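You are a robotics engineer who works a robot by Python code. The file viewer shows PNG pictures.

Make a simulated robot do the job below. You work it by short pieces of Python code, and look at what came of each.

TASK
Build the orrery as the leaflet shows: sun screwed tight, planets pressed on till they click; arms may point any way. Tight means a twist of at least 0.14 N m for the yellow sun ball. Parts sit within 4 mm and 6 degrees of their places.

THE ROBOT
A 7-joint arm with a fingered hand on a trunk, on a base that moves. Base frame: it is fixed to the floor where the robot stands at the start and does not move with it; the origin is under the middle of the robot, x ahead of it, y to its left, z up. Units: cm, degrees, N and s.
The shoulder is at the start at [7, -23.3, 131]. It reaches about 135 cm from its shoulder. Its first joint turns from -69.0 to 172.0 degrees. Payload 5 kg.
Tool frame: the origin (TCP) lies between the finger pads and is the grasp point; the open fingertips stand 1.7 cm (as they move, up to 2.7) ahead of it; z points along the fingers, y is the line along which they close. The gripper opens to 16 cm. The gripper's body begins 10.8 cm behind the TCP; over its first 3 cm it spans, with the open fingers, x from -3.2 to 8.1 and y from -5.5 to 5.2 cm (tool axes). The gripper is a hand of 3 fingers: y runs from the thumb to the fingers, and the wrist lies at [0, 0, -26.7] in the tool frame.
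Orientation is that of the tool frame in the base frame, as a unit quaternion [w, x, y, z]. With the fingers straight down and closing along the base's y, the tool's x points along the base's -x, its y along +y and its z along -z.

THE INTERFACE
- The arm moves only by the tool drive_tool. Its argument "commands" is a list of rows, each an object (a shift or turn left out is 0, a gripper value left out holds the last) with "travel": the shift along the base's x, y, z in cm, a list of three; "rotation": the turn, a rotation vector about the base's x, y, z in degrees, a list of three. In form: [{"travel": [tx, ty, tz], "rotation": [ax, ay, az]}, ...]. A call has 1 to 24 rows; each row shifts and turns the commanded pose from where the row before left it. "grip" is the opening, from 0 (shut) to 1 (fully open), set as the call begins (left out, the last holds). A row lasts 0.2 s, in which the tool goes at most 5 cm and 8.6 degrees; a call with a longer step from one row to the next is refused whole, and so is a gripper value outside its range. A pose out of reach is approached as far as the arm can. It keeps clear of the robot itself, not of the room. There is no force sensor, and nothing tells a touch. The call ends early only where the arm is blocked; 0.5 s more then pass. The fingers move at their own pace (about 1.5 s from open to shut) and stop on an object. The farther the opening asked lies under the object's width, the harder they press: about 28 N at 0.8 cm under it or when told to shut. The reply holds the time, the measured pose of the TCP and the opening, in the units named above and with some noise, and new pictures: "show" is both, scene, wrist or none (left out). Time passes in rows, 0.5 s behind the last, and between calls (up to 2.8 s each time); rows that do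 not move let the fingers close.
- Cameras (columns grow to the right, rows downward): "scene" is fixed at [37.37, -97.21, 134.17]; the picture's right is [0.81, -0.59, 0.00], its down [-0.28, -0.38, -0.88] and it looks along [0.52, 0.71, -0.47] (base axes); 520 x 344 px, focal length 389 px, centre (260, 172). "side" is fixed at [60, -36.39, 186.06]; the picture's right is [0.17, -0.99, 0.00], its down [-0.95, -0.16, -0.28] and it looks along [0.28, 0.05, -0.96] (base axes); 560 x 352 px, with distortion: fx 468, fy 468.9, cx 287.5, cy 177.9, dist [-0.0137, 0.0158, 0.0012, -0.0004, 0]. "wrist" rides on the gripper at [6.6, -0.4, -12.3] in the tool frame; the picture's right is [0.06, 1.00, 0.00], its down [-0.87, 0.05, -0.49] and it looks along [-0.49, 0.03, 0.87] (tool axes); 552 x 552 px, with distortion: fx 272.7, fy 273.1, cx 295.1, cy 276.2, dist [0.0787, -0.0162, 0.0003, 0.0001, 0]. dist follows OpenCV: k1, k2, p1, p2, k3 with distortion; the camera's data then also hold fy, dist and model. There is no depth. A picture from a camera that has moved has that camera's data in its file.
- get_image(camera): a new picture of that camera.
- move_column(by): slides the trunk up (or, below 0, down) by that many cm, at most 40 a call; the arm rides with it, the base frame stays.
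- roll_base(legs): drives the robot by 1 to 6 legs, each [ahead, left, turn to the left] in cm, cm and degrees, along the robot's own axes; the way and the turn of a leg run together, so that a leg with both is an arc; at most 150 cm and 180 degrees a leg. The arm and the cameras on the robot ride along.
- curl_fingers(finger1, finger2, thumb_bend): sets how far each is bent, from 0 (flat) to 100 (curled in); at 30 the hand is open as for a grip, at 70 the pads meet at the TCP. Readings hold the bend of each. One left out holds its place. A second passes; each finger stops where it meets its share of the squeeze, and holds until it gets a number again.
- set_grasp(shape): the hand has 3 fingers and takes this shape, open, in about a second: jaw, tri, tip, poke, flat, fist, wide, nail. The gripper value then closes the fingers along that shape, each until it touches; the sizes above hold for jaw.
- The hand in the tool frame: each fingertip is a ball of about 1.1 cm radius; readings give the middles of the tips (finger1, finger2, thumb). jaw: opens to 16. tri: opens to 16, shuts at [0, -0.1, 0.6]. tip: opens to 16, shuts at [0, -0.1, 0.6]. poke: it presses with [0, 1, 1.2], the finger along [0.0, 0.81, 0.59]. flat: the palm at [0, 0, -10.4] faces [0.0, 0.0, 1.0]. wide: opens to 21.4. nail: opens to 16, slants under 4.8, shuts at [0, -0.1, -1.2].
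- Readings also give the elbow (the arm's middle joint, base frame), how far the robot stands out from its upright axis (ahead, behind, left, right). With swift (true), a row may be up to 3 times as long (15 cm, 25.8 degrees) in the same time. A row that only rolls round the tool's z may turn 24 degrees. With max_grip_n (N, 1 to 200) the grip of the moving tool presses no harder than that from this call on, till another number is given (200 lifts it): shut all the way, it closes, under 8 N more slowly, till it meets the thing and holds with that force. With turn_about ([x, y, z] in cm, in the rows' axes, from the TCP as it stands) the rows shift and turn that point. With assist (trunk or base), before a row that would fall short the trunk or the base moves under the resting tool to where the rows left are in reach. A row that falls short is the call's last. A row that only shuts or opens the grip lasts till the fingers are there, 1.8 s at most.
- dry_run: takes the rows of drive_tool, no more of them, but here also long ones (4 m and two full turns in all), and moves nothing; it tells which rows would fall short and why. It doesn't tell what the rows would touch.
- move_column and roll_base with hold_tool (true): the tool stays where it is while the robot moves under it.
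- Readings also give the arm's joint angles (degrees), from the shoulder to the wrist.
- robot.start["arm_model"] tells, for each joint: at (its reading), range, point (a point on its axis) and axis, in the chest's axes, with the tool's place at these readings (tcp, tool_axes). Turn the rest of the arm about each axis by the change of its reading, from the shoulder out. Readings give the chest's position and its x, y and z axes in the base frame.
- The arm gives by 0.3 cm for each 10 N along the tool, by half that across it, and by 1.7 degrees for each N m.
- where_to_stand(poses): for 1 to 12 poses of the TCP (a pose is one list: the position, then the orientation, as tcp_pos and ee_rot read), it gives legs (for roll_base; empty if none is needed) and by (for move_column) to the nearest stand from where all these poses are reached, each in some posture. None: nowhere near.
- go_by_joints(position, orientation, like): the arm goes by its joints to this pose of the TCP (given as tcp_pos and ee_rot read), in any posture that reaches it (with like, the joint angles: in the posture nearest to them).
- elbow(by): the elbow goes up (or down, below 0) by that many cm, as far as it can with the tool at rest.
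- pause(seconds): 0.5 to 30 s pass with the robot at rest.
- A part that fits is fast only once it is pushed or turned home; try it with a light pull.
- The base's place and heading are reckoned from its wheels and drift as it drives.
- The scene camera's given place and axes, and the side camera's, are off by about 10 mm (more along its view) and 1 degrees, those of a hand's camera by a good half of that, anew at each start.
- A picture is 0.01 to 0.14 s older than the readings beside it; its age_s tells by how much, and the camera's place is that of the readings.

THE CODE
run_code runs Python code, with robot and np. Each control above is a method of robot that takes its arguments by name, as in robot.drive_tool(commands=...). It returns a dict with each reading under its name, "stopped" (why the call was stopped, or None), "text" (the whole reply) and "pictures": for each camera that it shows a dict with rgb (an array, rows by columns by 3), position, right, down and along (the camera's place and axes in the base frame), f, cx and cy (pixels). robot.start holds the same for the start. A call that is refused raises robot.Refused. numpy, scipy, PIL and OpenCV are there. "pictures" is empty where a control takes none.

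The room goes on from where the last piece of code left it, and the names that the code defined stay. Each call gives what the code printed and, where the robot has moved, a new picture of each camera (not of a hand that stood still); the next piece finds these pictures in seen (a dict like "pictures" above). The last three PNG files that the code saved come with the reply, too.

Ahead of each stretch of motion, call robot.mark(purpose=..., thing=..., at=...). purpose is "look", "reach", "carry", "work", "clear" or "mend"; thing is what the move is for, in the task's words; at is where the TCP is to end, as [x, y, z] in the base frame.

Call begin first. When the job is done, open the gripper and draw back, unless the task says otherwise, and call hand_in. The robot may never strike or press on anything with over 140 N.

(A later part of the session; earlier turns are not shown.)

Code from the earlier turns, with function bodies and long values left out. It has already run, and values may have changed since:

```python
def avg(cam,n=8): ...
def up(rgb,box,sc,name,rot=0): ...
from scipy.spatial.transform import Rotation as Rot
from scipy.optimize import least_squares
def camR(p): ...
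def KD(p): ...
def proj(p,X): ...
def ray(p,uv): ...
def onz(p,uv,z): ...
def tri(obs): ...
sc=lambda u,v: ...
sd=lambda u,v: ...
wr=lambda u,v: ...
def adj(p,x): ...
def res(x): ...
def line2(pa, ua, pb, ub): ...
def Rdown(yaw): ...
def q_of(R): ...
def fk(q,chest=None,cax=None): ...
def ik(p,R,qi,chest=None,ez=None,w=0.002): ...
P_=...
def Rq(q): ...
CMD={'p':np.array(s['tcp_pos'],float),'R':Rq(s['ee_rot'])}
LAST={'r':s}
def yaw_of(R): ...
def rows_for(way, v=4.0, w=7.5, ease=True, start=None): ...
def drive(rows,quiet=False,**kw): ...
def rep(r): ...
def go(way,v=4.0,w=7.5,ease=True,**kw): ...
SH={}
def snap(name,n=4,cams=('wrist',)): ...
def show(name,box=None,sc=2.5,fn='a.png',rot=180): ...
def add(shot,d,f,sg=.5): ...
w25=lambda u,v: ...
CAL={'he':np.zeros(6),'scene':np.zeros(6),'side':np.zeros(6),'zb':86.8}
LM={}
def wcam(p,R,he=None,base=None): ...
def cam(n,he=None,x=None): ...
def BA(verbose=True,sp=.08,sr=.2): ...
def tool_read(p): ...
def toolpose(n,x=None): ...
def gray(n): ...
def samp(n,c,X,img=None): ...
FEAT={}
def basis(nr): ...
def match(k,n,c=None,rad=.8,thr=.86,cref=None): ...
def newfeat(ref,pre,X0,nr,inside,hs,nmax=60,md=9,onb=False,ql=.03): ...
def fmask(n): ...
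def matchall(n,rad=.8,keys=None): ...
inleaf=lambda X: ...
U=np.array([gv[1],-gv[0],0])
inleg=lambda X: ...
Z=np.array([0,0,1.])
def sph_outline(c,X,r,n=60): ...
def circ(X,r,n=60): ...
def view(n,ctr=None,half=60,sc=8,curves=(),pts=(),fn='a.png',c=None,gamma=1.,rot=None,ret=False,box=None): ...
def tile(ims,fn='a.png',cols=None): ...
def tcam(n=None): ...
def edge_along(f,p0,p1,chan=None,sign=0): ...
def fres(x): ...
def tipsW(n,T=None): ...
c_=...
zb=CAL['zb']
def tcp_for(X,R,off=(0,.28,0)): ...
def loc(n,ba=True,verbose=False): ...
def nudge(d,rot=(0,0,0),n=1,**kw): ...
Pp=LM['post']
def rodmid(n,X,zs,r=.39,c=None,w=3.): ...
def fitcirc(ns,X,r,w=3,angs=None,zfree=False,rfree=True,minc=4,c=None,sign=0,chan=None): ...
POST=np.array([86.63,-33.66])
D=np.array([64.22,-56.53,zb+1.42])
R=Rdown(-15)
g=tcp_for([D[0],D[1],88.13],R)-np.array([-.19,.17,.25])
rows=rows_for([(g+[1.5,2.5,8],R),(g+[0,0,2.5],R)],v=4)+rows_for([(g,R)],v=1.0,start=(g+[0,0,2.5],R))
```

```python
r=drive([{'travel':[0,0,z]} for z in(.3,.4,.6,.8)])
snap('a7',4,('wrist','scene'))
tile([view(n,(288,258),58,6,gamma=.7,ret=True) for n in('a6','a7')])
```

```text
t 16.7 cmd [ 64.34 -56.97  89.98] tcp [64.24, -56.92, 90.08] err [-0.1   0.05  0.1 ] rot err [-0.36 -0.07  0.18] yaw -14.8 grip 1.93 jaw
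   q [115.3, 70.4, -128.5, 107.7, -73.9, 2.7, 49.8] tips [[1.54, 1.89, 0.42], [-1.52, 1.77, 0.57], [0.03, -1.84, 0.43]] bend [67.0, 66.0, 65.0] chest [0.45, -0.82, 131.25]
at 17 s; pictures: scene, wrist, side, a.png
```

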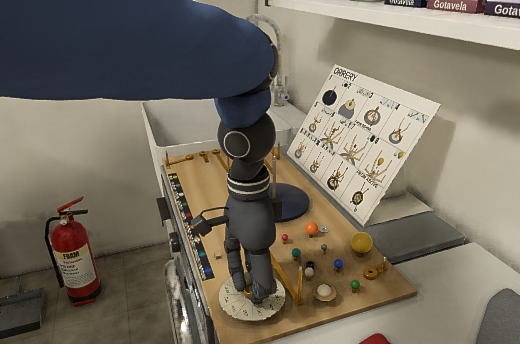

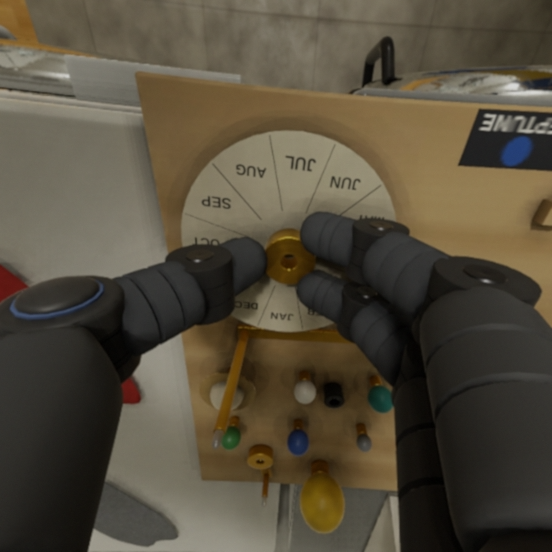

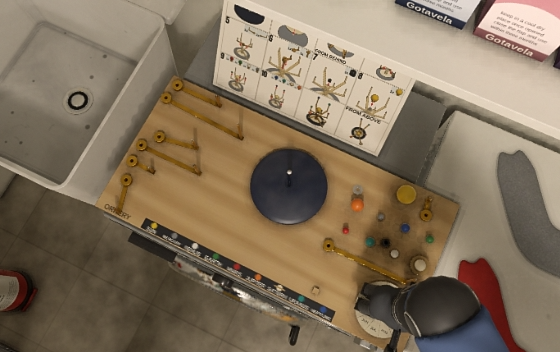

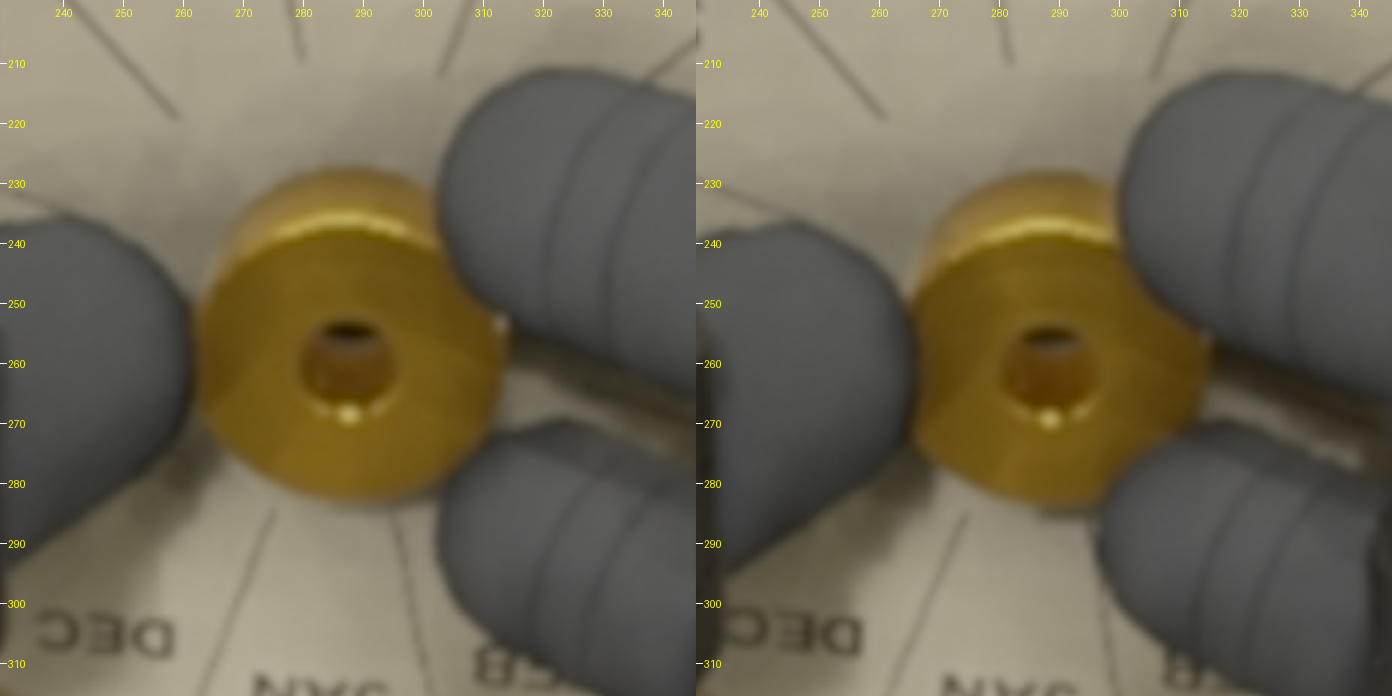

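```python
robot.mark(purpose='carry',thing='calendar dial',at=[86.6,-33.9,89.7])
r=go([([69,-43,93],R)],v=3.0)
snap('a8',4)
def heldcirc(n,X,r,**kw):  # circle fit in the tool frame
    c=tcam(); return fitcirc([n],X,r,c=c,**kw)
for n in('a6','a7','a8'):
    print(n,heldcirc(n,[0,.28,1.72],5.48,w=5,angs=np.r_[-60:61:4,150:215:4]))
tile([view(n,(288,258),58,6,gamma=.7,ret=True) for n in('a7','a8')])
```

```text
t 18.6 cmd [ 69. -43.  93.] tcp [68.7, -43.02, 93.06] err [-0.3  -0.02  0.06] rot err [-0.45  0.06  0.18] yaw -14.8 grip 1.93 jaw
   q [114.0, 57.7, -125.2, 110.9, -72.5, 5.9, 65.1] tips [[1.54, 1.89, 0.42], [-1.52, 1.77, 0.57], [0.03, -1.84, 0.43]] bend [67.0, 67.0, 65.0] chest [0.56, -0.61, 130.9]
a6 (array([0.033, 0.309, 1.72 ]), np.float64(5.461282372428118), np.float64(0.004298424193537542), 48)
a7 (array([0.018, 0.339, 1.72 ]), np.float64(5.477264160788701), np.float64(0.005549499704532224), 48)
a8 (array([0.03 , 0.345, 1.72 ]), np.float64(5.469916276797127), np.float64(0.005729219368638461), 48)
at 19 s; pictures: scene, wrist, side, a.png
```

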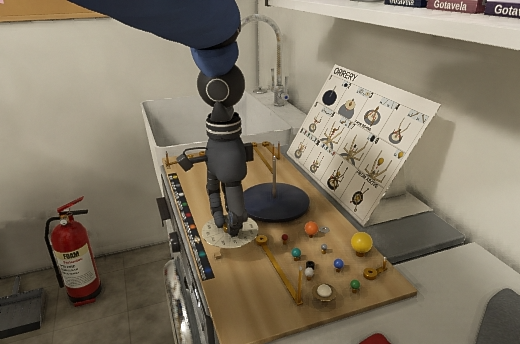

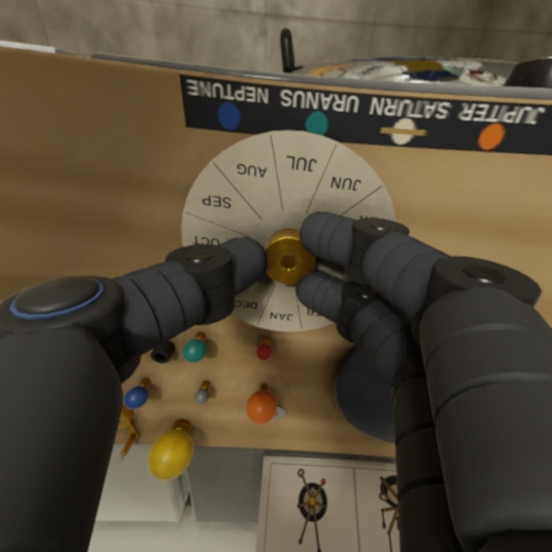

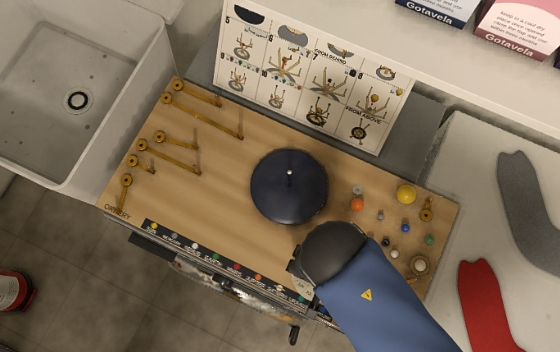

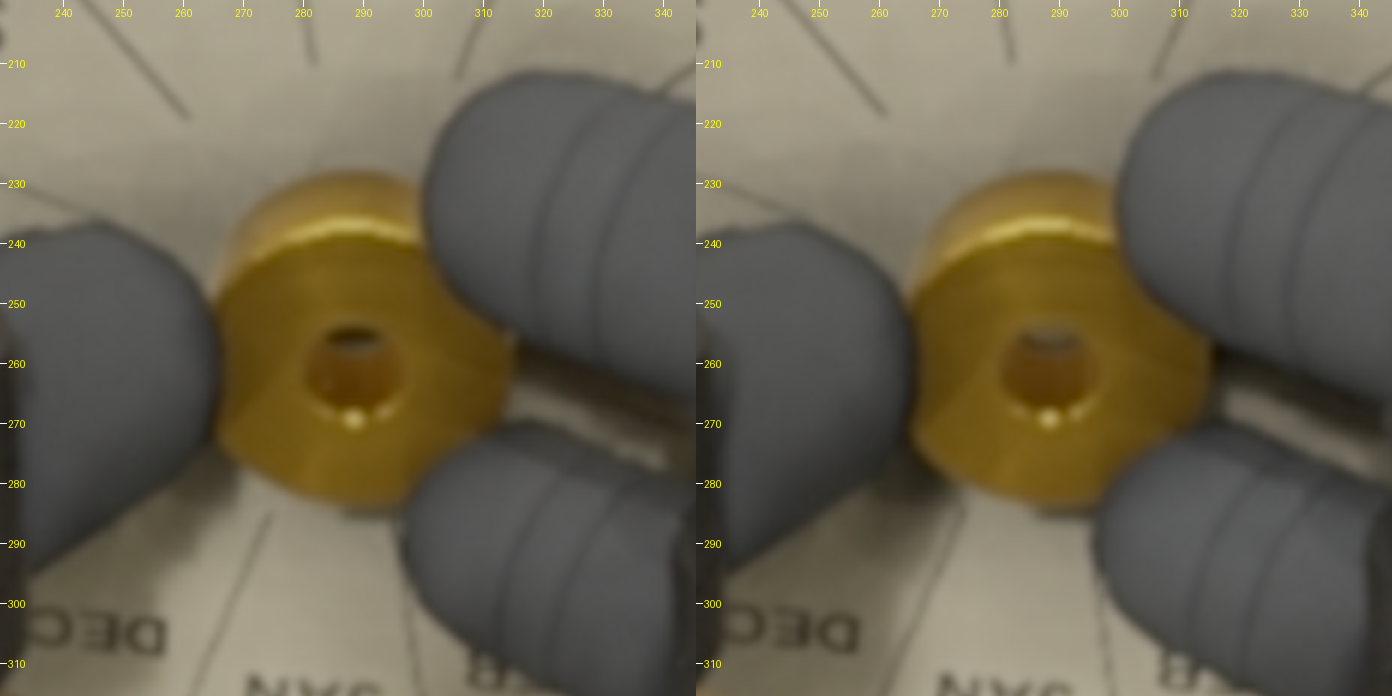

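```python
HOLD=np.array([.03,.345,1.96])
def aim(X,R,hold,err=(0,0,0)): return np.array(X,float)-R.apply(hold)-np.array(err)
g=aim([*POST,99.9],R,HOLD,(-.2,0,.15))
r=go([([78.5,-38,101.3],R),(g,R)],v=3.0)
snap('b2',4,('wrist','scene')); loc('b2')
def off(n,hold,tgt):
    p,R_=toolpose(n); h=p+R_.apply(hold); d=np.array(tgt[:2])-h[:2]; print('held point',h.round(3),'to go',d.round(3),'tilt',np.degrees(R_.apply([0,0,-1])[:2]).round(2)); return d,h
d,h=off('b2',HOLD,POST)
print(heldcirc('b2',[0,.3,1.72],5.48,w=5,angs=np.r_[-60:61:4,150:215:4]))
tile([view('b2',box=(100,100,460,552),sc=2,gamma=.8,pts=[[*POST,99]],ret=True),view('b2_scene',[*POST,99],36,10,[circ(h+[0,0,.24],5.48)],gamma=.7,ret=True)])
```

```text
t 20.9 cmd [ 86.77 -34.   101.71] tcp [86.48, -33.96, 101.71] err [-0.29  0.04  0.  ] rot err [-0.44  0.17  0.3 ] yaw -14.7 grip 1.94 jaw
   q [112.9, 38.2, -120.9, 86.6, -75.2, 18.1, 60.7] tips [[1.54, 1.89, 0.42], [-1.51, 1.75, 0.45], [0.03, -1.84, 0.43]] bend [67.0, 67.0, 65.0] chest [0.74, -0.55, 131.04]
b2 feats 33 tool [ 86.54 -33.96 101.88] -cmd [-0.23  0.04  0.17] rot-cmd [-0.39 -0.04  0.12] corr [-0.02 -0.   -0.06 -0.02  0.05 -0.03]
held point [ 86.604 -33.633  99.918] to go [ 0.026 -0.027] tilt [-0.04  0.39]
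(array([-0.032,  0.361,  1.72 ]), np.float64(5.500919742459228), np.float64(0.011079748123527633), 48)
at 21 s; pictures: scene, wrist, side, a.png
```

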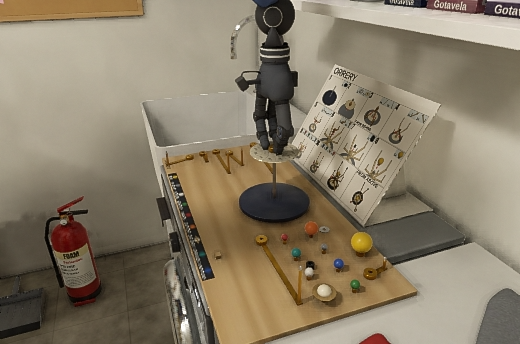

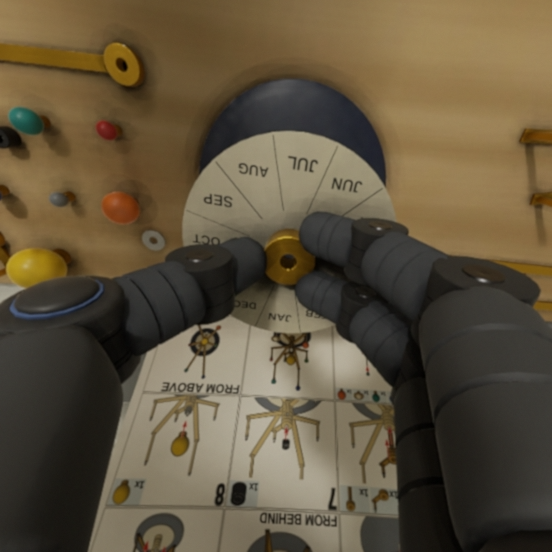

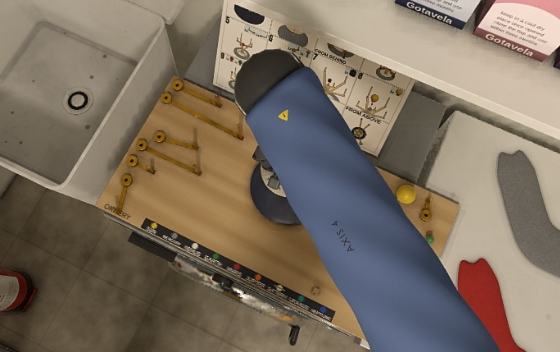

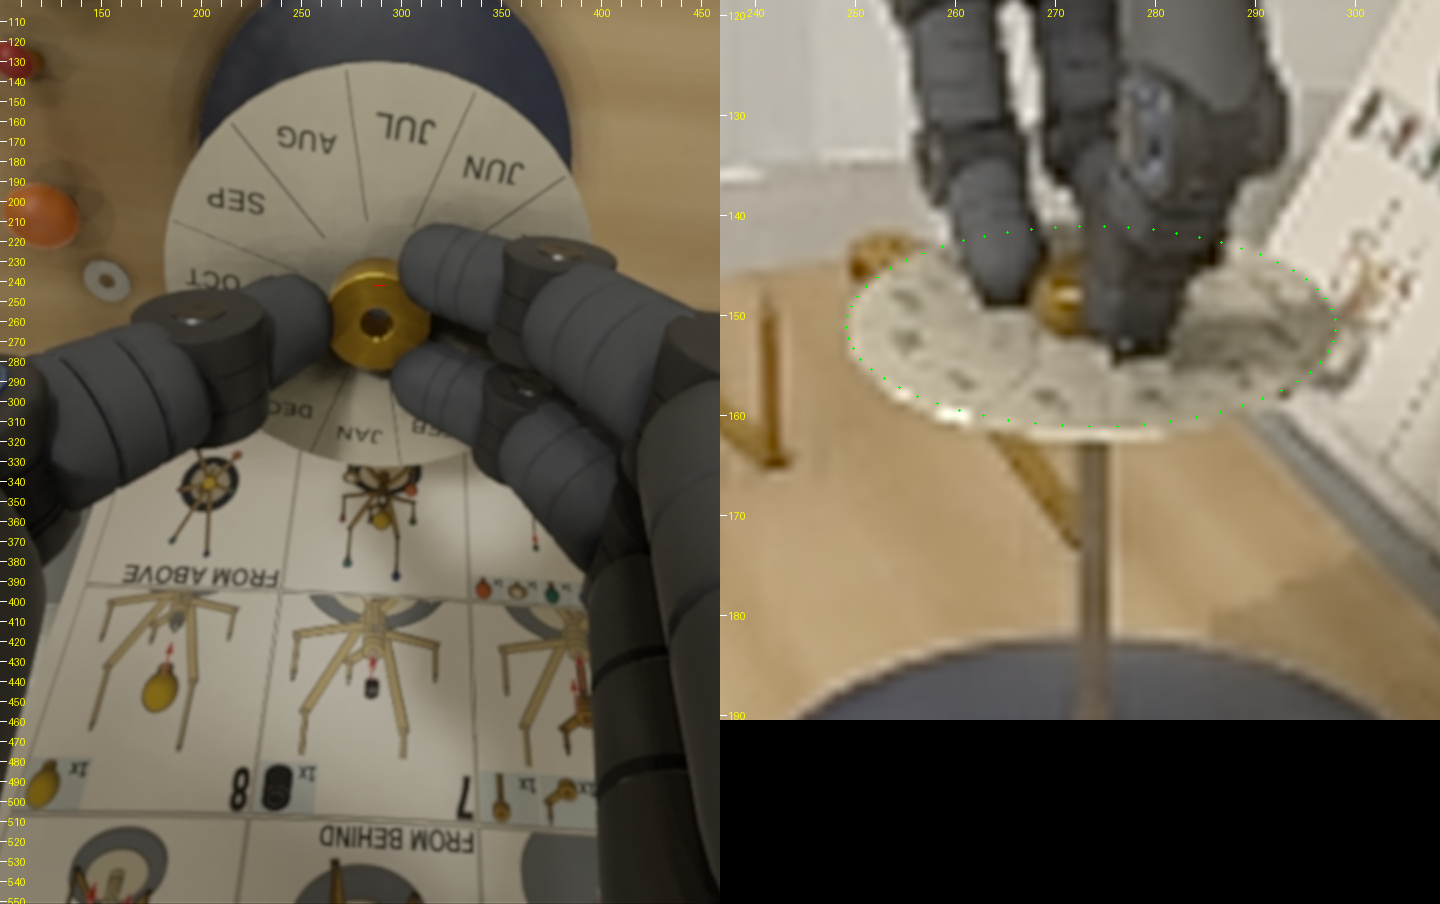

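```python
r=drive([{'travel':[0,-0.03,-.5]}]+[{'travel':[0,0,-z]} for z in(.5,.4,.4,.5,.6,.6)])
snap('b3',4,('wrist','scene')); loc('b3')
d,h=off('b3',HOLD,POST)
print(heldcirc('b3',[0,.3,1.72],5.48,w=5,angs=np.r_[-60:61:4,150:215:4]))
tile([view('b3',(288,258),58,6,gamma=.7,ret=True),view('b3_scene',[*POST,97],36,10,[circ(h+[0,0,.24],5.48)],gamma=.7,ret=True)])
```

```text
t 22.6 cmd [ 86.77 -34.03  98.21] tcp [86.5, -34.02, 98.35] err [-0.27  0.01  0.14] rot err [-0.47 -0.05  0.3 ] yaw -14.7 grip 1.94 jaw
   q [110.4, 38.5, -120.7, 86.6, -73.4, 16.1, 61.1] tips [[1.54, 1.89, 0.42], [-1.51, 1.75, 0.45], [0.03, -1.84, 0.43]] bend [67.0, 67.0, 65.0] chest [0.74, -0.56, 131.04]
b3 feats 26 tool [ 86.59 -34.02  98.5 ] -cmd [-0.18  0.01  0.29] rot-cmd [-0.36 -0.14  0.17] corr [-0.07 -0.06  0.   -0.03 -0.02 -0.02]
held point [ 86.655 -33.695  96.534] to go [-0.025  0.035] tilt [-0.15  0.36]
(array([-0.052,  0.382,  1.72 ]), np.float64(5.519230679661505), np.float64(0.011473295467838707), 48)
at 23 s; pictures: scene, wrist, side, a.png
```

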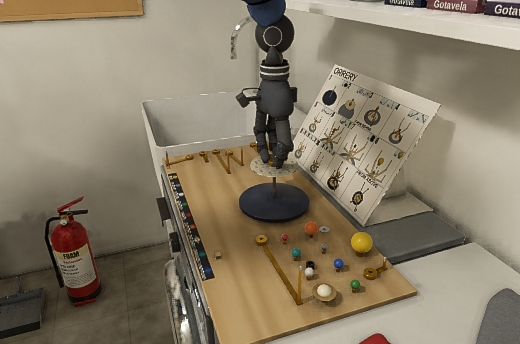

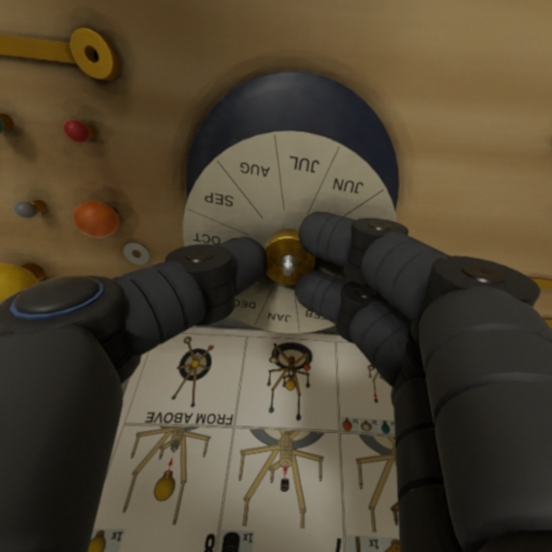

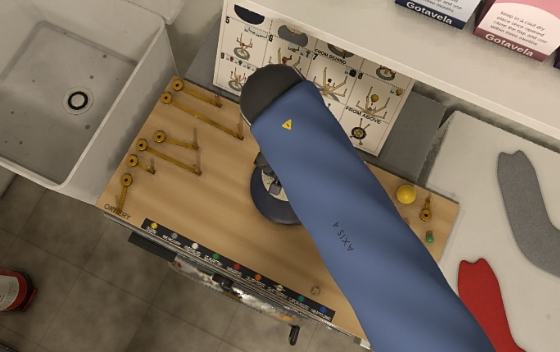

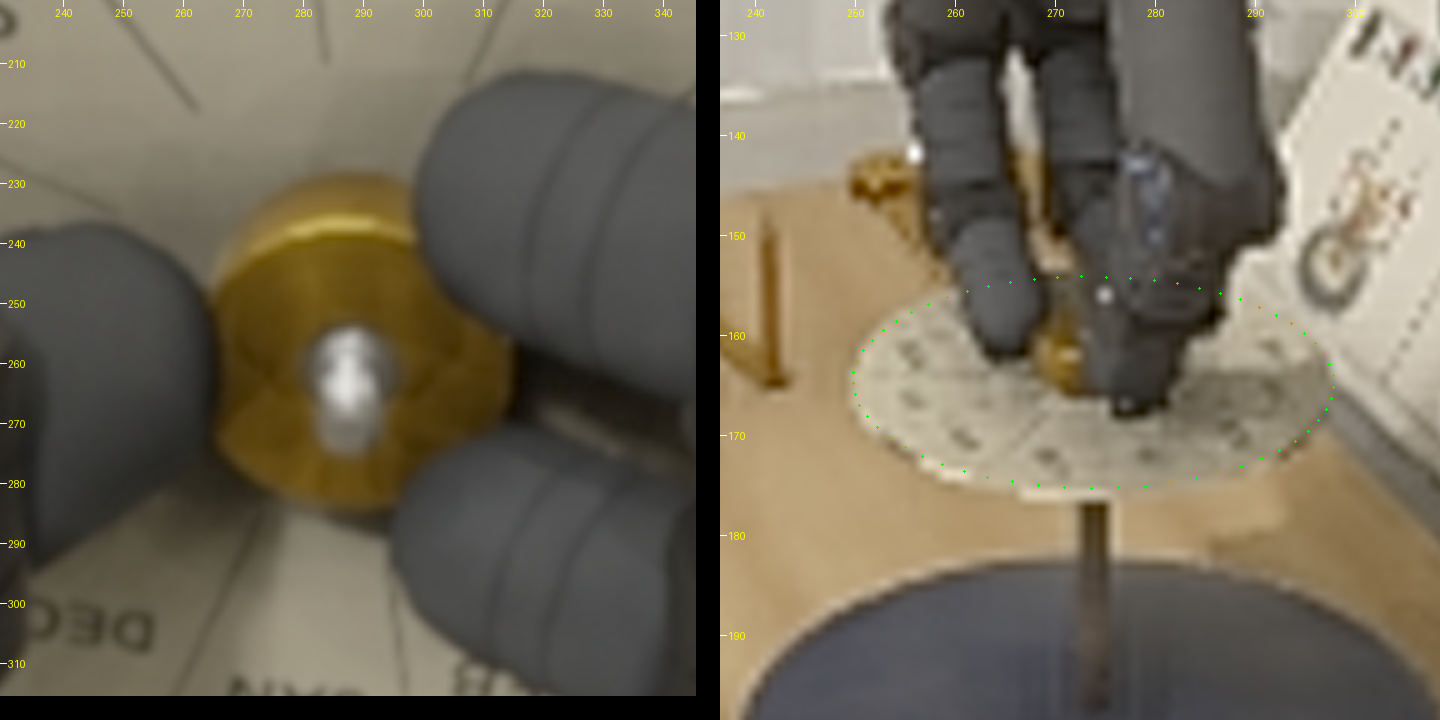

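```python
g=CMD['p'].copy(); g[2]=89.45
rows=rows_for([(g+[0,0,.8],R)],v=1.6)+[{'travel':[0,0,-.4]}]*2
r=drive(rows)
snap('b4',4,('wrist','scene')); loc('b4')
d,h=off('b4',HOLD,POST)
print(heldcirc('b4',[0,.3,1.72],5.48,w=5,angs=np.r_[-60:61:4,150:215:4]))
print(fitcirc(['b4'],[*POST,zb+1.3],8.5,w=8,angs=np.arange(105,225,3)))
tile([view('b4',box=(100,50,460,410),sc=2,gamma=.7,ret=True),view('b4_scene',[*POST,89],40,9,[circ(h+[0,0,.24],5.48)],gamma=.6,ret=True)])
```

```text
t 24.4 cmd [ 86.77 -34.03  89.45] tcp [86.65, -33.87, 89.84] err [-0.12  0.16  0.39] rot err [-0.47 -0.05  0.3 ] yaw -14.7 grip 1.91 jaw
   q [105.1, 37.9, -122.5, 85.5, -68.1, 12.9, 61.6] tips [[1.42, 1.75, 0.54], [-1.53, 1.66, 0.6], [0.03, -1.84, 0.43]] bend [67.0, 67.0, 66.0] chest [0.69, -0.47, 130.78]
b4 feats 5 tool [ 86.69 -34.03  89.86] -cmd [-0.08 -0.    0.41] rot-cmd [-0.37 -0.04  0.05] corr [0. 0. 0. 0. 0. 0.]
held point [ 86.751 -33.704  87.901] to go [-0.121  0.044] tilt [-0.04  0.37]
(array([-0.014,  0.342,  1.72 ]), np.float64(5.507931275671027), np.float64(0.004150211338860732), 44)
(array([ 86.541, -33.644,  87.626]), np.float64(8.213564061434234), np.float64(0.006085939921002925), 40)
at 24 s; pictures: scene, wrist, side, a.png
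```

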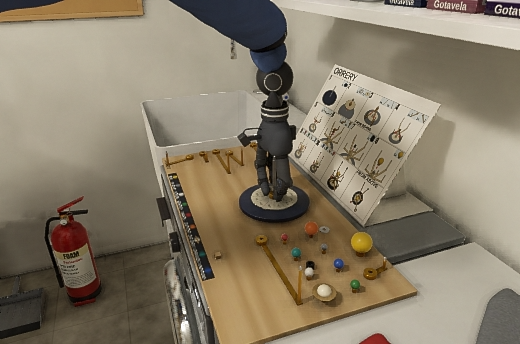

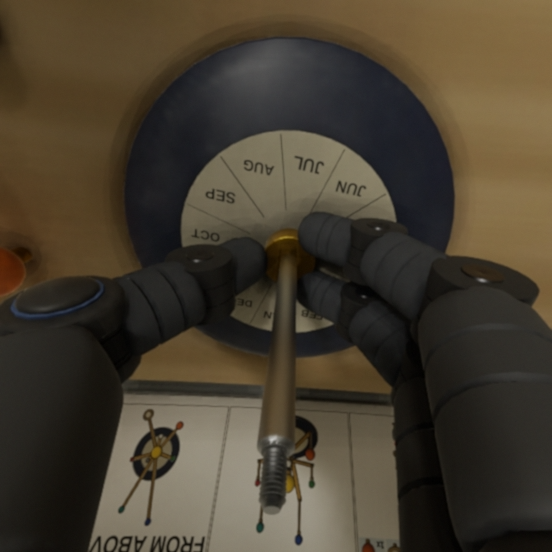

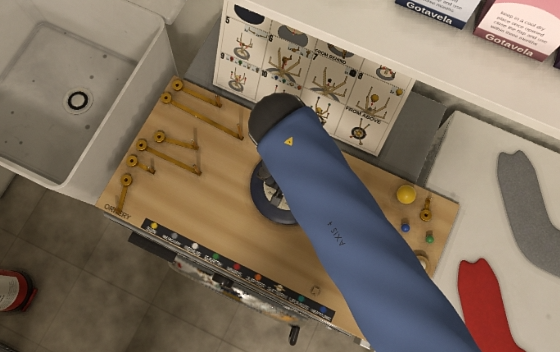

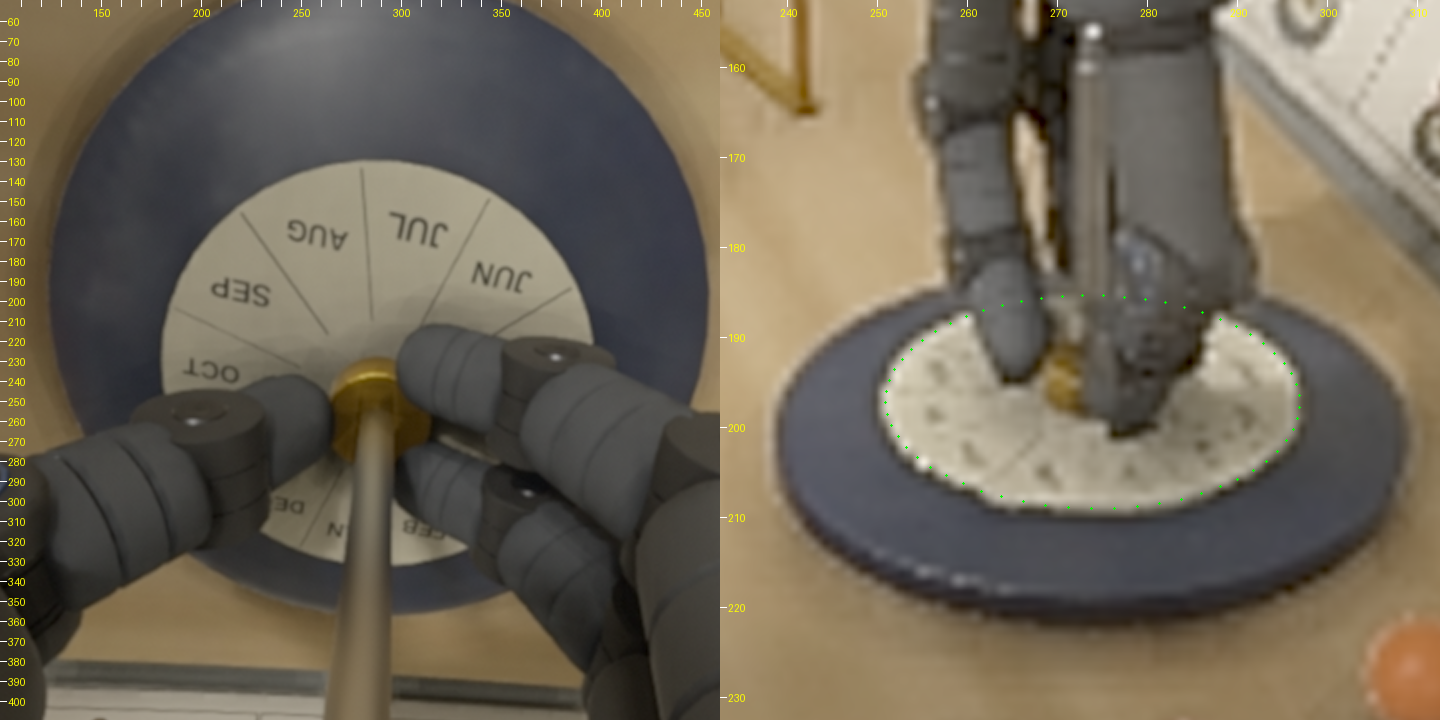

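```python
robot.mark(purpose='clear',thing='calendar dial',at=[85.5,-38,102])
g=CMD['p'].copy()
r=drive([{'travel':[0,0,0]},{'travel':[0,0,.3]}]+rows_for([(g+[0,0,12.3],R),([84.5,-41,102.5],Rdown(-8))],v=4,start=(g+[0,0,.3],R)),grip=0.25)
robot.mark(purpose='reach',thing='washer',at=[88.6,-48.7,87])
r=robot.set_grasp(shape='nail'); LAST['r']=r; rep(r)
snap('c1',4,('wrist','scene','side')); loc('c1')
print('shelf',[ (round(x@U,1),round(x[2],1)) for x in line2(cam('start_scene'),np.array([(745,17),(1456,135)])/2.8-.5,cam('start_side'),np.array([(590,0),(1076,210)])/2.6-.5)], 'post u',POST@U[:2])
view('c1',box=(0,0,552,552),sc=2.5,gamma=.8)
```

```text
t 27.3 cmd [ 84.5 -41.  102.5] tcp [84.46, -40.61, 102.6] err [-0.04  0.39  0.1 ] rot err [-0.11  0.01  0.09] yaw -7.9 grip 4.03 jaw
   q [115.7, 43.8, -123.6, 88.4, -75.1, 18.2, 49.6] tips [[1.49, 3.09, 0.62], [-1.54, 2.97, 0.67], [-0.01, -3.17, 0.55]] bend [60.0, 60.0, 60.0] chest [0.55, -0.57, 131.18]
t 28.2 cmd [ 84.5 -41.  102.5] tcp [84.43, -40.66, 102.59] err [-0.07  0.34  0.09] rot err [-0.23  0.02 -0.02] yaw -8.0 grip 15.96 nail
   q [115.7, 43.7, -123.7, 88.4, -75.2, 18.1, 49.7] tips [[1.43, 8.81, 0.64], [-1.49, 8.9, 0.75], [0.01, -8.99, 0.55]] bend [31.0, 31.0, 32.0] chest [0.56, -0.55, 131.18]
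c1 feats 40 tool [ 84.41 -40.75 102.69] -cmd [-0.09  0.25  0.19] rot-cmd [-0.08 -0.09 -0.11] corr [-0.06 -0.05 -0.    0.03  0.01 -0.12]
shelf [(np.float64(104.1), np.float64(127.7)), (np.float64(103.8), np.float64(128.1))] post u 92.58467542576881
at 28 s; pictures: scene, wrist, side, a.png
```

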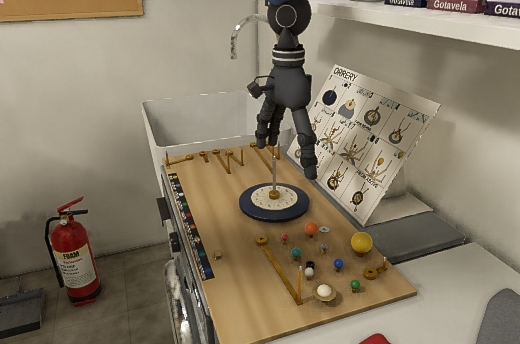

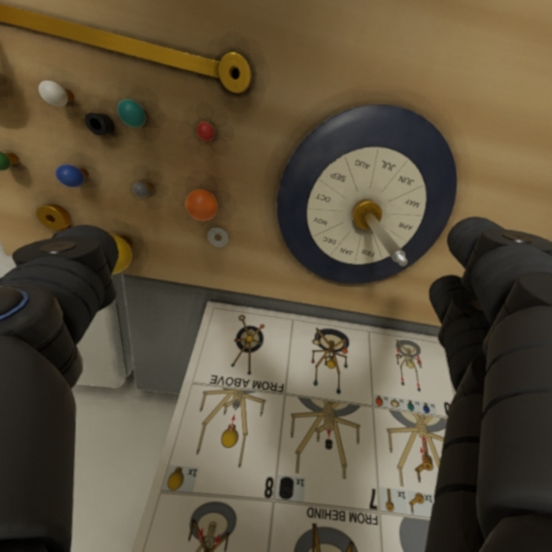

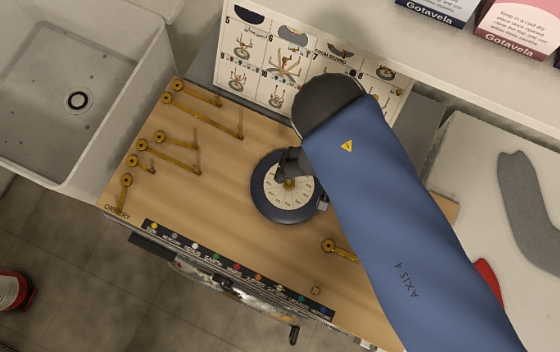

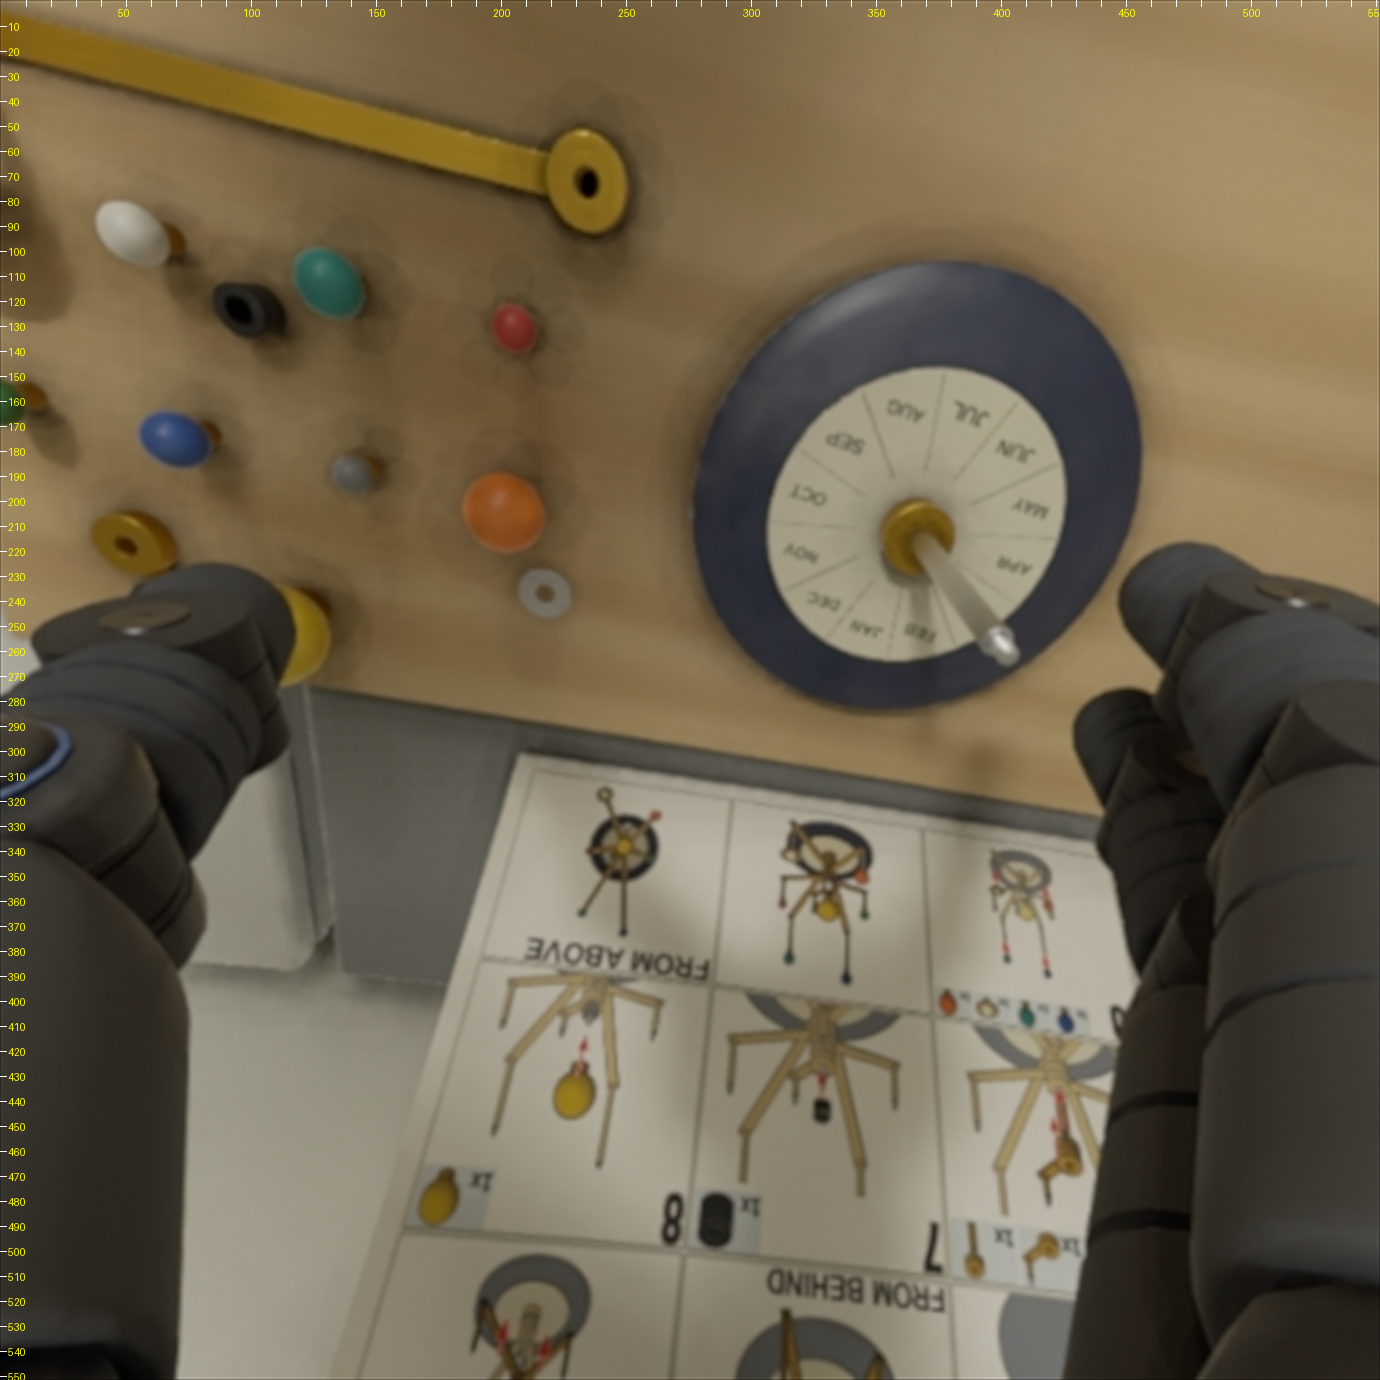

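```python
def fitball(ns,X,r,w=3,minc=4,angs=None,zfix=False,rfix=False):
    X=np.array(X,float)
    for it in range(2):
        E=[]
        for n in ns:
            c=cam(n); O=proj(c,sph_outline(c,X,r,49)[:-1]); m=proj(c,X)[0]; P_=[]
            for q in O:
                d=(q-m)/np.linalg.norm(q-m); ww=min(w,np.linalg.norm(q-m)*.6); e=edge_along(SH[n]['f32'],q-d*ww,q+d*ww,chan=[[1,0,.3],[-1,1,.3],[0,-1,.3]])
                if e and e[1]>minc: P_.append(e[0])
            if len(P_)>5: E.append((c,ray(c,np.array(P_))))
        def f(x):
            Y=np.array([x[0],x[1],X[2] if zfix else x[2]]); rr=r if rfix else x[3]
            return np.concatenate([np.linalg.norm(np.cross(d,Y-c['position']),axis=1)-rr for c,d in E])
        o=least_squares(f,[*X,r],loss='cauchy',f_scale=.03); X=o.x[:3]; r=o.x[3]
    return X,r,np.median(np.abs(o.fun))
for n in('a8','a3'): loc(n)
BALL={}
for k,r0,ns in(('sun',2,['a1','a2','a8','b2']),('jup',1.3,['a1','a2','a8','b2','c1']),('mars',.55,['a1','a2','a8','b1','b2','c1']),('ura',.85,['a1','a2','b1','c1']),('mer',.55,['a1','a2','a8','b2','c1']),('nep',.85,['a1','a2','b1','c1']),('ven',.75,['a2','a3','c1']),('ear',.75,['a2','a3','start_scene'])):
    X,r_,e=fitball(ns,LM[k],r0); BALL[k]=(X,r_); print(k,X.round(2),'h',round(X[2]-CAL['zb'],2),'r',round(r_,2),round(e,3))
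print('washer',fitcirc(['c1','b2','b3','a1'],LM['washer'],1.1,zfree=True,chan=[-.5,-.5,1]),fitcirc(['c1','b2','b3'],LM['washer'],.4,w=2,chan=[-.5,-.5,1]))
print('dial on base',fitcirc(['c1','c1_scene','b4'],[*POST,88.1],5.48,zfree=True),'zb',CAL['zb'])
def shelf_clear(q,chest=None):
    P_,_=fk(q,chest); out=[]
    for a,b,rad in((3,4,5.3),(4,5,4.6),(5,6,3.8)):
        S=P_[a]+np.linspace(0,1,25)[:,None]*(P_[b]-P_[a]); du=np.maximum(103.8-S@U,0); dz=np.maximum(np.maximum(127.7-S[:,2],S[:,2]-131.5),0)
        out.append(np.hypot(du,dz).min()-rad)
    return min(out)
def predict(way,q=None,n=6):
    q=np.array(LAST['r']['joint angles']) if q is None else q; ch=np.array(LAST['r']['chest position']); pp,Rp=CMD['p'],CMD['R']
    for p,R_ in way:
        m=99
        for a in np.linspace(0,1,n+1)[1:]:
            q,e=ik(pp+a*(np.array(p)-pp),Rot.from_rotvec(a*(R_*Rp.inv()).as_rotvec())*Rp,q,ch); m=min(m,shelf_clear(q,ch))
        print(np.round(p,1),round(yaw_of(R_)),'q',q.round(0),'err',round(e,2),'shelf',round(m,1)); pp,Rp=np.array(p),R_
    return q
P_,_=fk(np.array(r['joint angles']),r['chest position'],r['chest axes']); c_=cam('c1_side'); c2=cam('c1_scene')
tile([view('c1_side',box=(240,40,440,240),sc=3.5,curves=[sph_outline(c_,P_[4],4.6)],ret=True),view('c1_scene',box=(230,0,360,130),sc=5.4,curves=[sph_outline(c2,P_[5],3.8)],ret=True)])
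predict([([87,-48.5,94],Rdown(0)),([88.6,-48.7,90],Rdown(0)),([88.6,-48.7,86.5],Rdown(0))])
```

```text
a8 feats 31 tool [ 68.73 -43.03  93.23] -cmd [-0.27 -0.03  0.23] rot-cmd [-0.56 -0.11  0.08] corr [ 0.04 -0.07 -0.08 -0.12 -0.07 -0.07]
a3 feats 0 tool [ 64.13 -56.5   88.49] -cmd [-0.13  0.22  0.16] rot-cmd [-0.27 -0.03  0.11] corr [ 0.04 -0.   -0.06  0.01  0.03 -0.01]
sun [ 88.53 -58.76  89.33] h 2.95 r 1.96 0.029
jup [ 84.66 -48.84  88.59] h 2.21 r 1.34 0.017
mars [ 78.93 -47.18  87.89] h 1.5 r 0.63 0.015
ura [ 77.37 -52.56  88.15] h 1.76 r 0.89 0.013
mer [ 83.14 -54.23  87.84] h 1.46 r 0.63 0.014
nep [ 81.56 -59.59  88.15] h 1.76 r 0.89 0.011
ven [ 75.82 -57.92  87.98] h 1.59 r 0.79 0.015
ear [ 79.99 -64.95  88.04] h 1.65 r 0.79 0.014
Traceback (most recent call last):
  File "code29", line 21, in <module>
    print('washer',fitcirc(['c1','b2','b3','a1'],LM['washer'],1.1,zfree=True,chan=[-.5,-.5,1]),fitcirc(['c1','b2','b3'],LM['washer'],.4,w=2,chan=[-.5,-.5,1]))
                                                                                               ~~~~~~~^^^^^^^^^^^^^^^^^^^^^^^^^^^^^^^^^^^^^^^^^^^^^^^^^^^^^^^
  File "code21", line 34, in fitcirc
    o=least_squares(f,[X[0],X[1],r,X[2]],loss='cauchy',f_scale=.03)
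  File "code21", line 33, in f
    return np.concatenate([np.linalg.norm(onz(c_,P_,z)[:,:2]-x[:2],axis=1)-rr for c_,P_ in E])
           ~~~~~~~~~~~~~~^^^^^^^^^^^^^^^^^^^^^^^^^^^^^^^^^^^^^^^^^^^^^^^^^^^^^^^^^^^^^^^^^^^^^
ValueError: need at least one array to concatenate
at 28 s; pictures: none, as the robot has not moved
```

```python
for n in('c1','b2','b3'): print('washer',n,fitcirc([n],LM['washer'],1.1,chan=[-.5,-.5,1],minc=1.5))
print(fitcirc(['c1','b2','b3','a1'],LM['washer'],1.1,zfree=True,chan=[-.5,-.5,1],minc=1.5))
print('dial on base',fitcirc(['c1','c1_scene','b4'],[*POST,88.1],5.48,zfree=True),'zb',CAL['zb'])
def shelf_clear(q,chest=None):
    P_,_=fk(q,chest); out=[]
    for a,b,rad in((3,4,5.3),(4,5,4.6),(5,6,3.8)):
        S=P_[a]+np.linspace(0,1,25)[:,None]*(P_[b]-P_[a]); du=np.maximum(103.8-S@U,0); dz=np.maximum(np.maximum(127.7-S[:,2],S[:,2]-131.5),0)
        out.append(np.hypot(du,dz).min()-rad)
    return min(out)
def predict(way,q=None,n=6):
    q=np.array(LAST['r']['joint angles']) if q is None else q; ch=np.array(LAST['r']['chest position']); pp,Rp=CMD['p'],CMD['R']
    for p,R_ in way:
        m=99
        for a in np.linspace(0,1,n+1)[1:]:
            q,e=ik(pp+a*(np.array(p)-pp),Rot.from_rotvec(a*(R_*Rp.inv()).as_rotvec())*Rp,q,ch); m=min(m,shelf_clear(q,ch))
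        print(np.round(p,1),round(yaw_of(R_)),'q',q.round(0),'err',round(e,2),'shelf',round(m,1)); pp,Rp=np.array(p),R_
    return q
r=LAST['r'];P_,_=fk(np.array(r['joint angles']),r['chest position'],r['chest axes']); c_=cam('c1_side'); c2=cam('c1_scene')
tile([view('c1_side',box=(240,40,440,240),sc=3.5,curves=[sph_outline(c_,P_[4],4.6)],ret=True),view('c1_scene',box=(230,0,360,130),sc=5.4,curves=[sph_outline(c2,P_[5],3.8)],ret=True)])
W=LM['washer']
tile([view(n,W,20,12,[circ(W,1.1),circ(W,.42,20)],ret=True) for n in('c1','b2','b3','start_scene')],'b.png',2)
predict([([87,-48.5,94],Rdown(0)),([88.6,-48.7,90],Rdown(0)),([88.6,-48.7,86.5],Rdown(0))])
```

```text
washer c1 (array([ 88.609, -48.751,  86.583]), np.float64(1.1332245264128016), np.float64(0.009890824493214767), 60)
washer b2 (array([ 88.626, -48.743,  86.583]), np.float64(1.153982285879558), np.float64(0.01220427050345363), 60)
washer b3 (array([ 88.628, -48.74 ,  86.583]), np.float64(1.1479228303363862), np.float64(0.015854309285742052), 60)
(array([ 88.651, -48.809,  86.465]), np.float64(1.1482909647778485), np.float64(0.01974042052568792), 240)
dial on base (array([ 86.74 , -33.655,  88.157]), np.float64(5.536890661465894), np.float64(0.01671197737127761), 154) zb 86.38597198228435
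[ 87.  -48.5  94. ] 0 q [ 109.   44. -128.   78.  -69.   18.   33.] err 0.0 shelf 3.6
[ 88.6 -48.7  90. ] 0 q [ 106.   42. -129.   75.  -66.   18.   32.] err 0.0 shelf 2.3
[ 88.6 -48.7  86.5] 0 q [ 103.   42. -129.   74.  -64.   18.   32.] err 0.0 shelf 2.5
at 28 s; pictures: a.png, b.png
```

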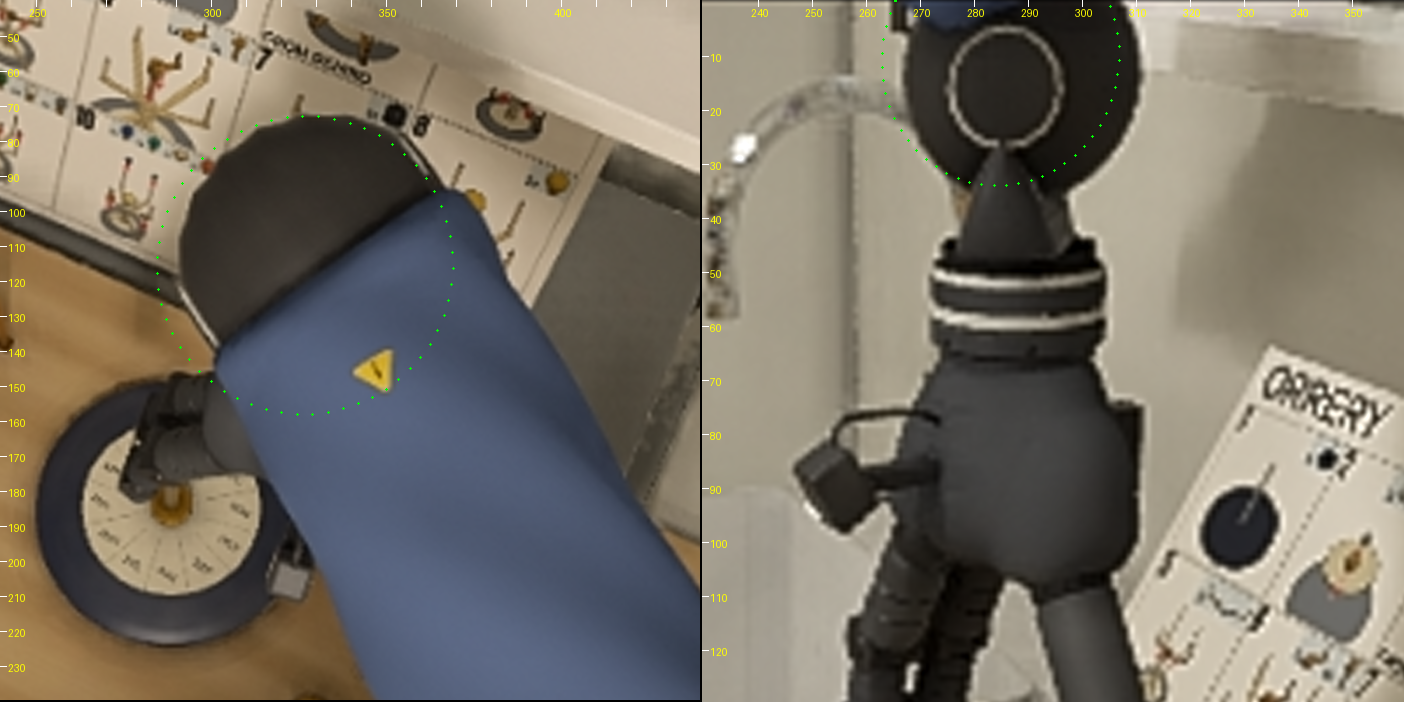

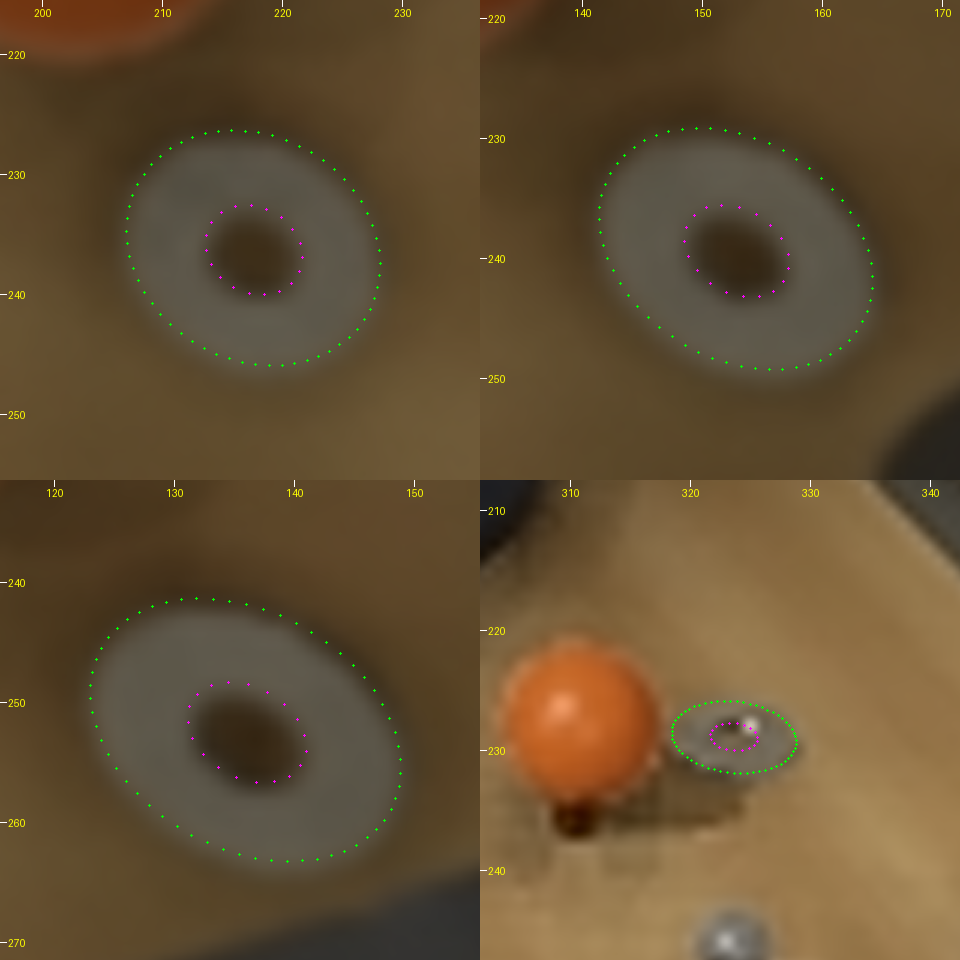

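```python
_fk0=fk
def fkbias():
    r=LAST['r']; P_,_=_fk0(np.array(r['joint angles']),r['chest position'],r['chest axes']); return np.array(r['tcp_pos'])-P_[-1]
print(fkbias())
FB=np.array([.6,-.25,-.2])
def fk(q,chest=None,cax=None):
    P_,T=_fk0(q,chest,cax); P_=P_.copy(); P_[3:]+=FB; return P_,T
W=np.array([88.62,-48.76,86.55]); R=Rdown(0)
r=go([([85,-45,101.3],Rdown(-4)),([86.3,-48.9,94],R),([87.8,-49,91.6],R)],v=2.5,grip=3.3/16)
snap('c2',4,('wrist','scene','side')); loc('c2')
print('shelf',shelf_clear(np.array(r['joint angles']),r['chest position']))
c=tcam(); T=np.array(r['fingertips']); Tw=tipsW('c2')
tile([view('c2',box=(180,150,420,390),sc=3,curves=[sph_outline(c,t,r_) for t,r_ in zip(T,(1.0,1.0,1.15))],c=c,gamma=.6,ret=True),view('c2_scene',Tw.mean(0),30,12,[sph_outline(cam('c2_scene'),t,r_,24) for t,r_ in zip(Tw,(1.0,1.0,1.15))],gamma=.5,ret=True)])
```

```text
[ 0.524 -0.284 -0.582]
t 30.3 cmd [ 87.8 -49.   91.6] tcp [87.56, -48.89, 91.68] err [-0.24  0.11  0.08] rot err [-0.11 -0.11 -0.11] yaw -0.1 grip 4.58 nail
   q [108.6, 44.2, -128.5, 78.7, -67.5, 17.2, 33.7] tips [[1.48, 2.83, -1.17], [-1.51, 2.72, -1.21], [0.05, -3.47, -1.24]] bend [66.0, 66.0, 95.0] chest [0.64, -0.62, 131.11]
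c2 feats 11 tool [ 87.46 -48.88  91.9 ] -cmd [-0.34  0.12  0.3 ] rot-cmd [-0.18 -0.33 -0.17] corr [ 0.    0.04  0.09  0.   -0.1   0.04]
shelf 3.0947525173160644
at 31 s; pictures: scene, wrist, side, a.png
```

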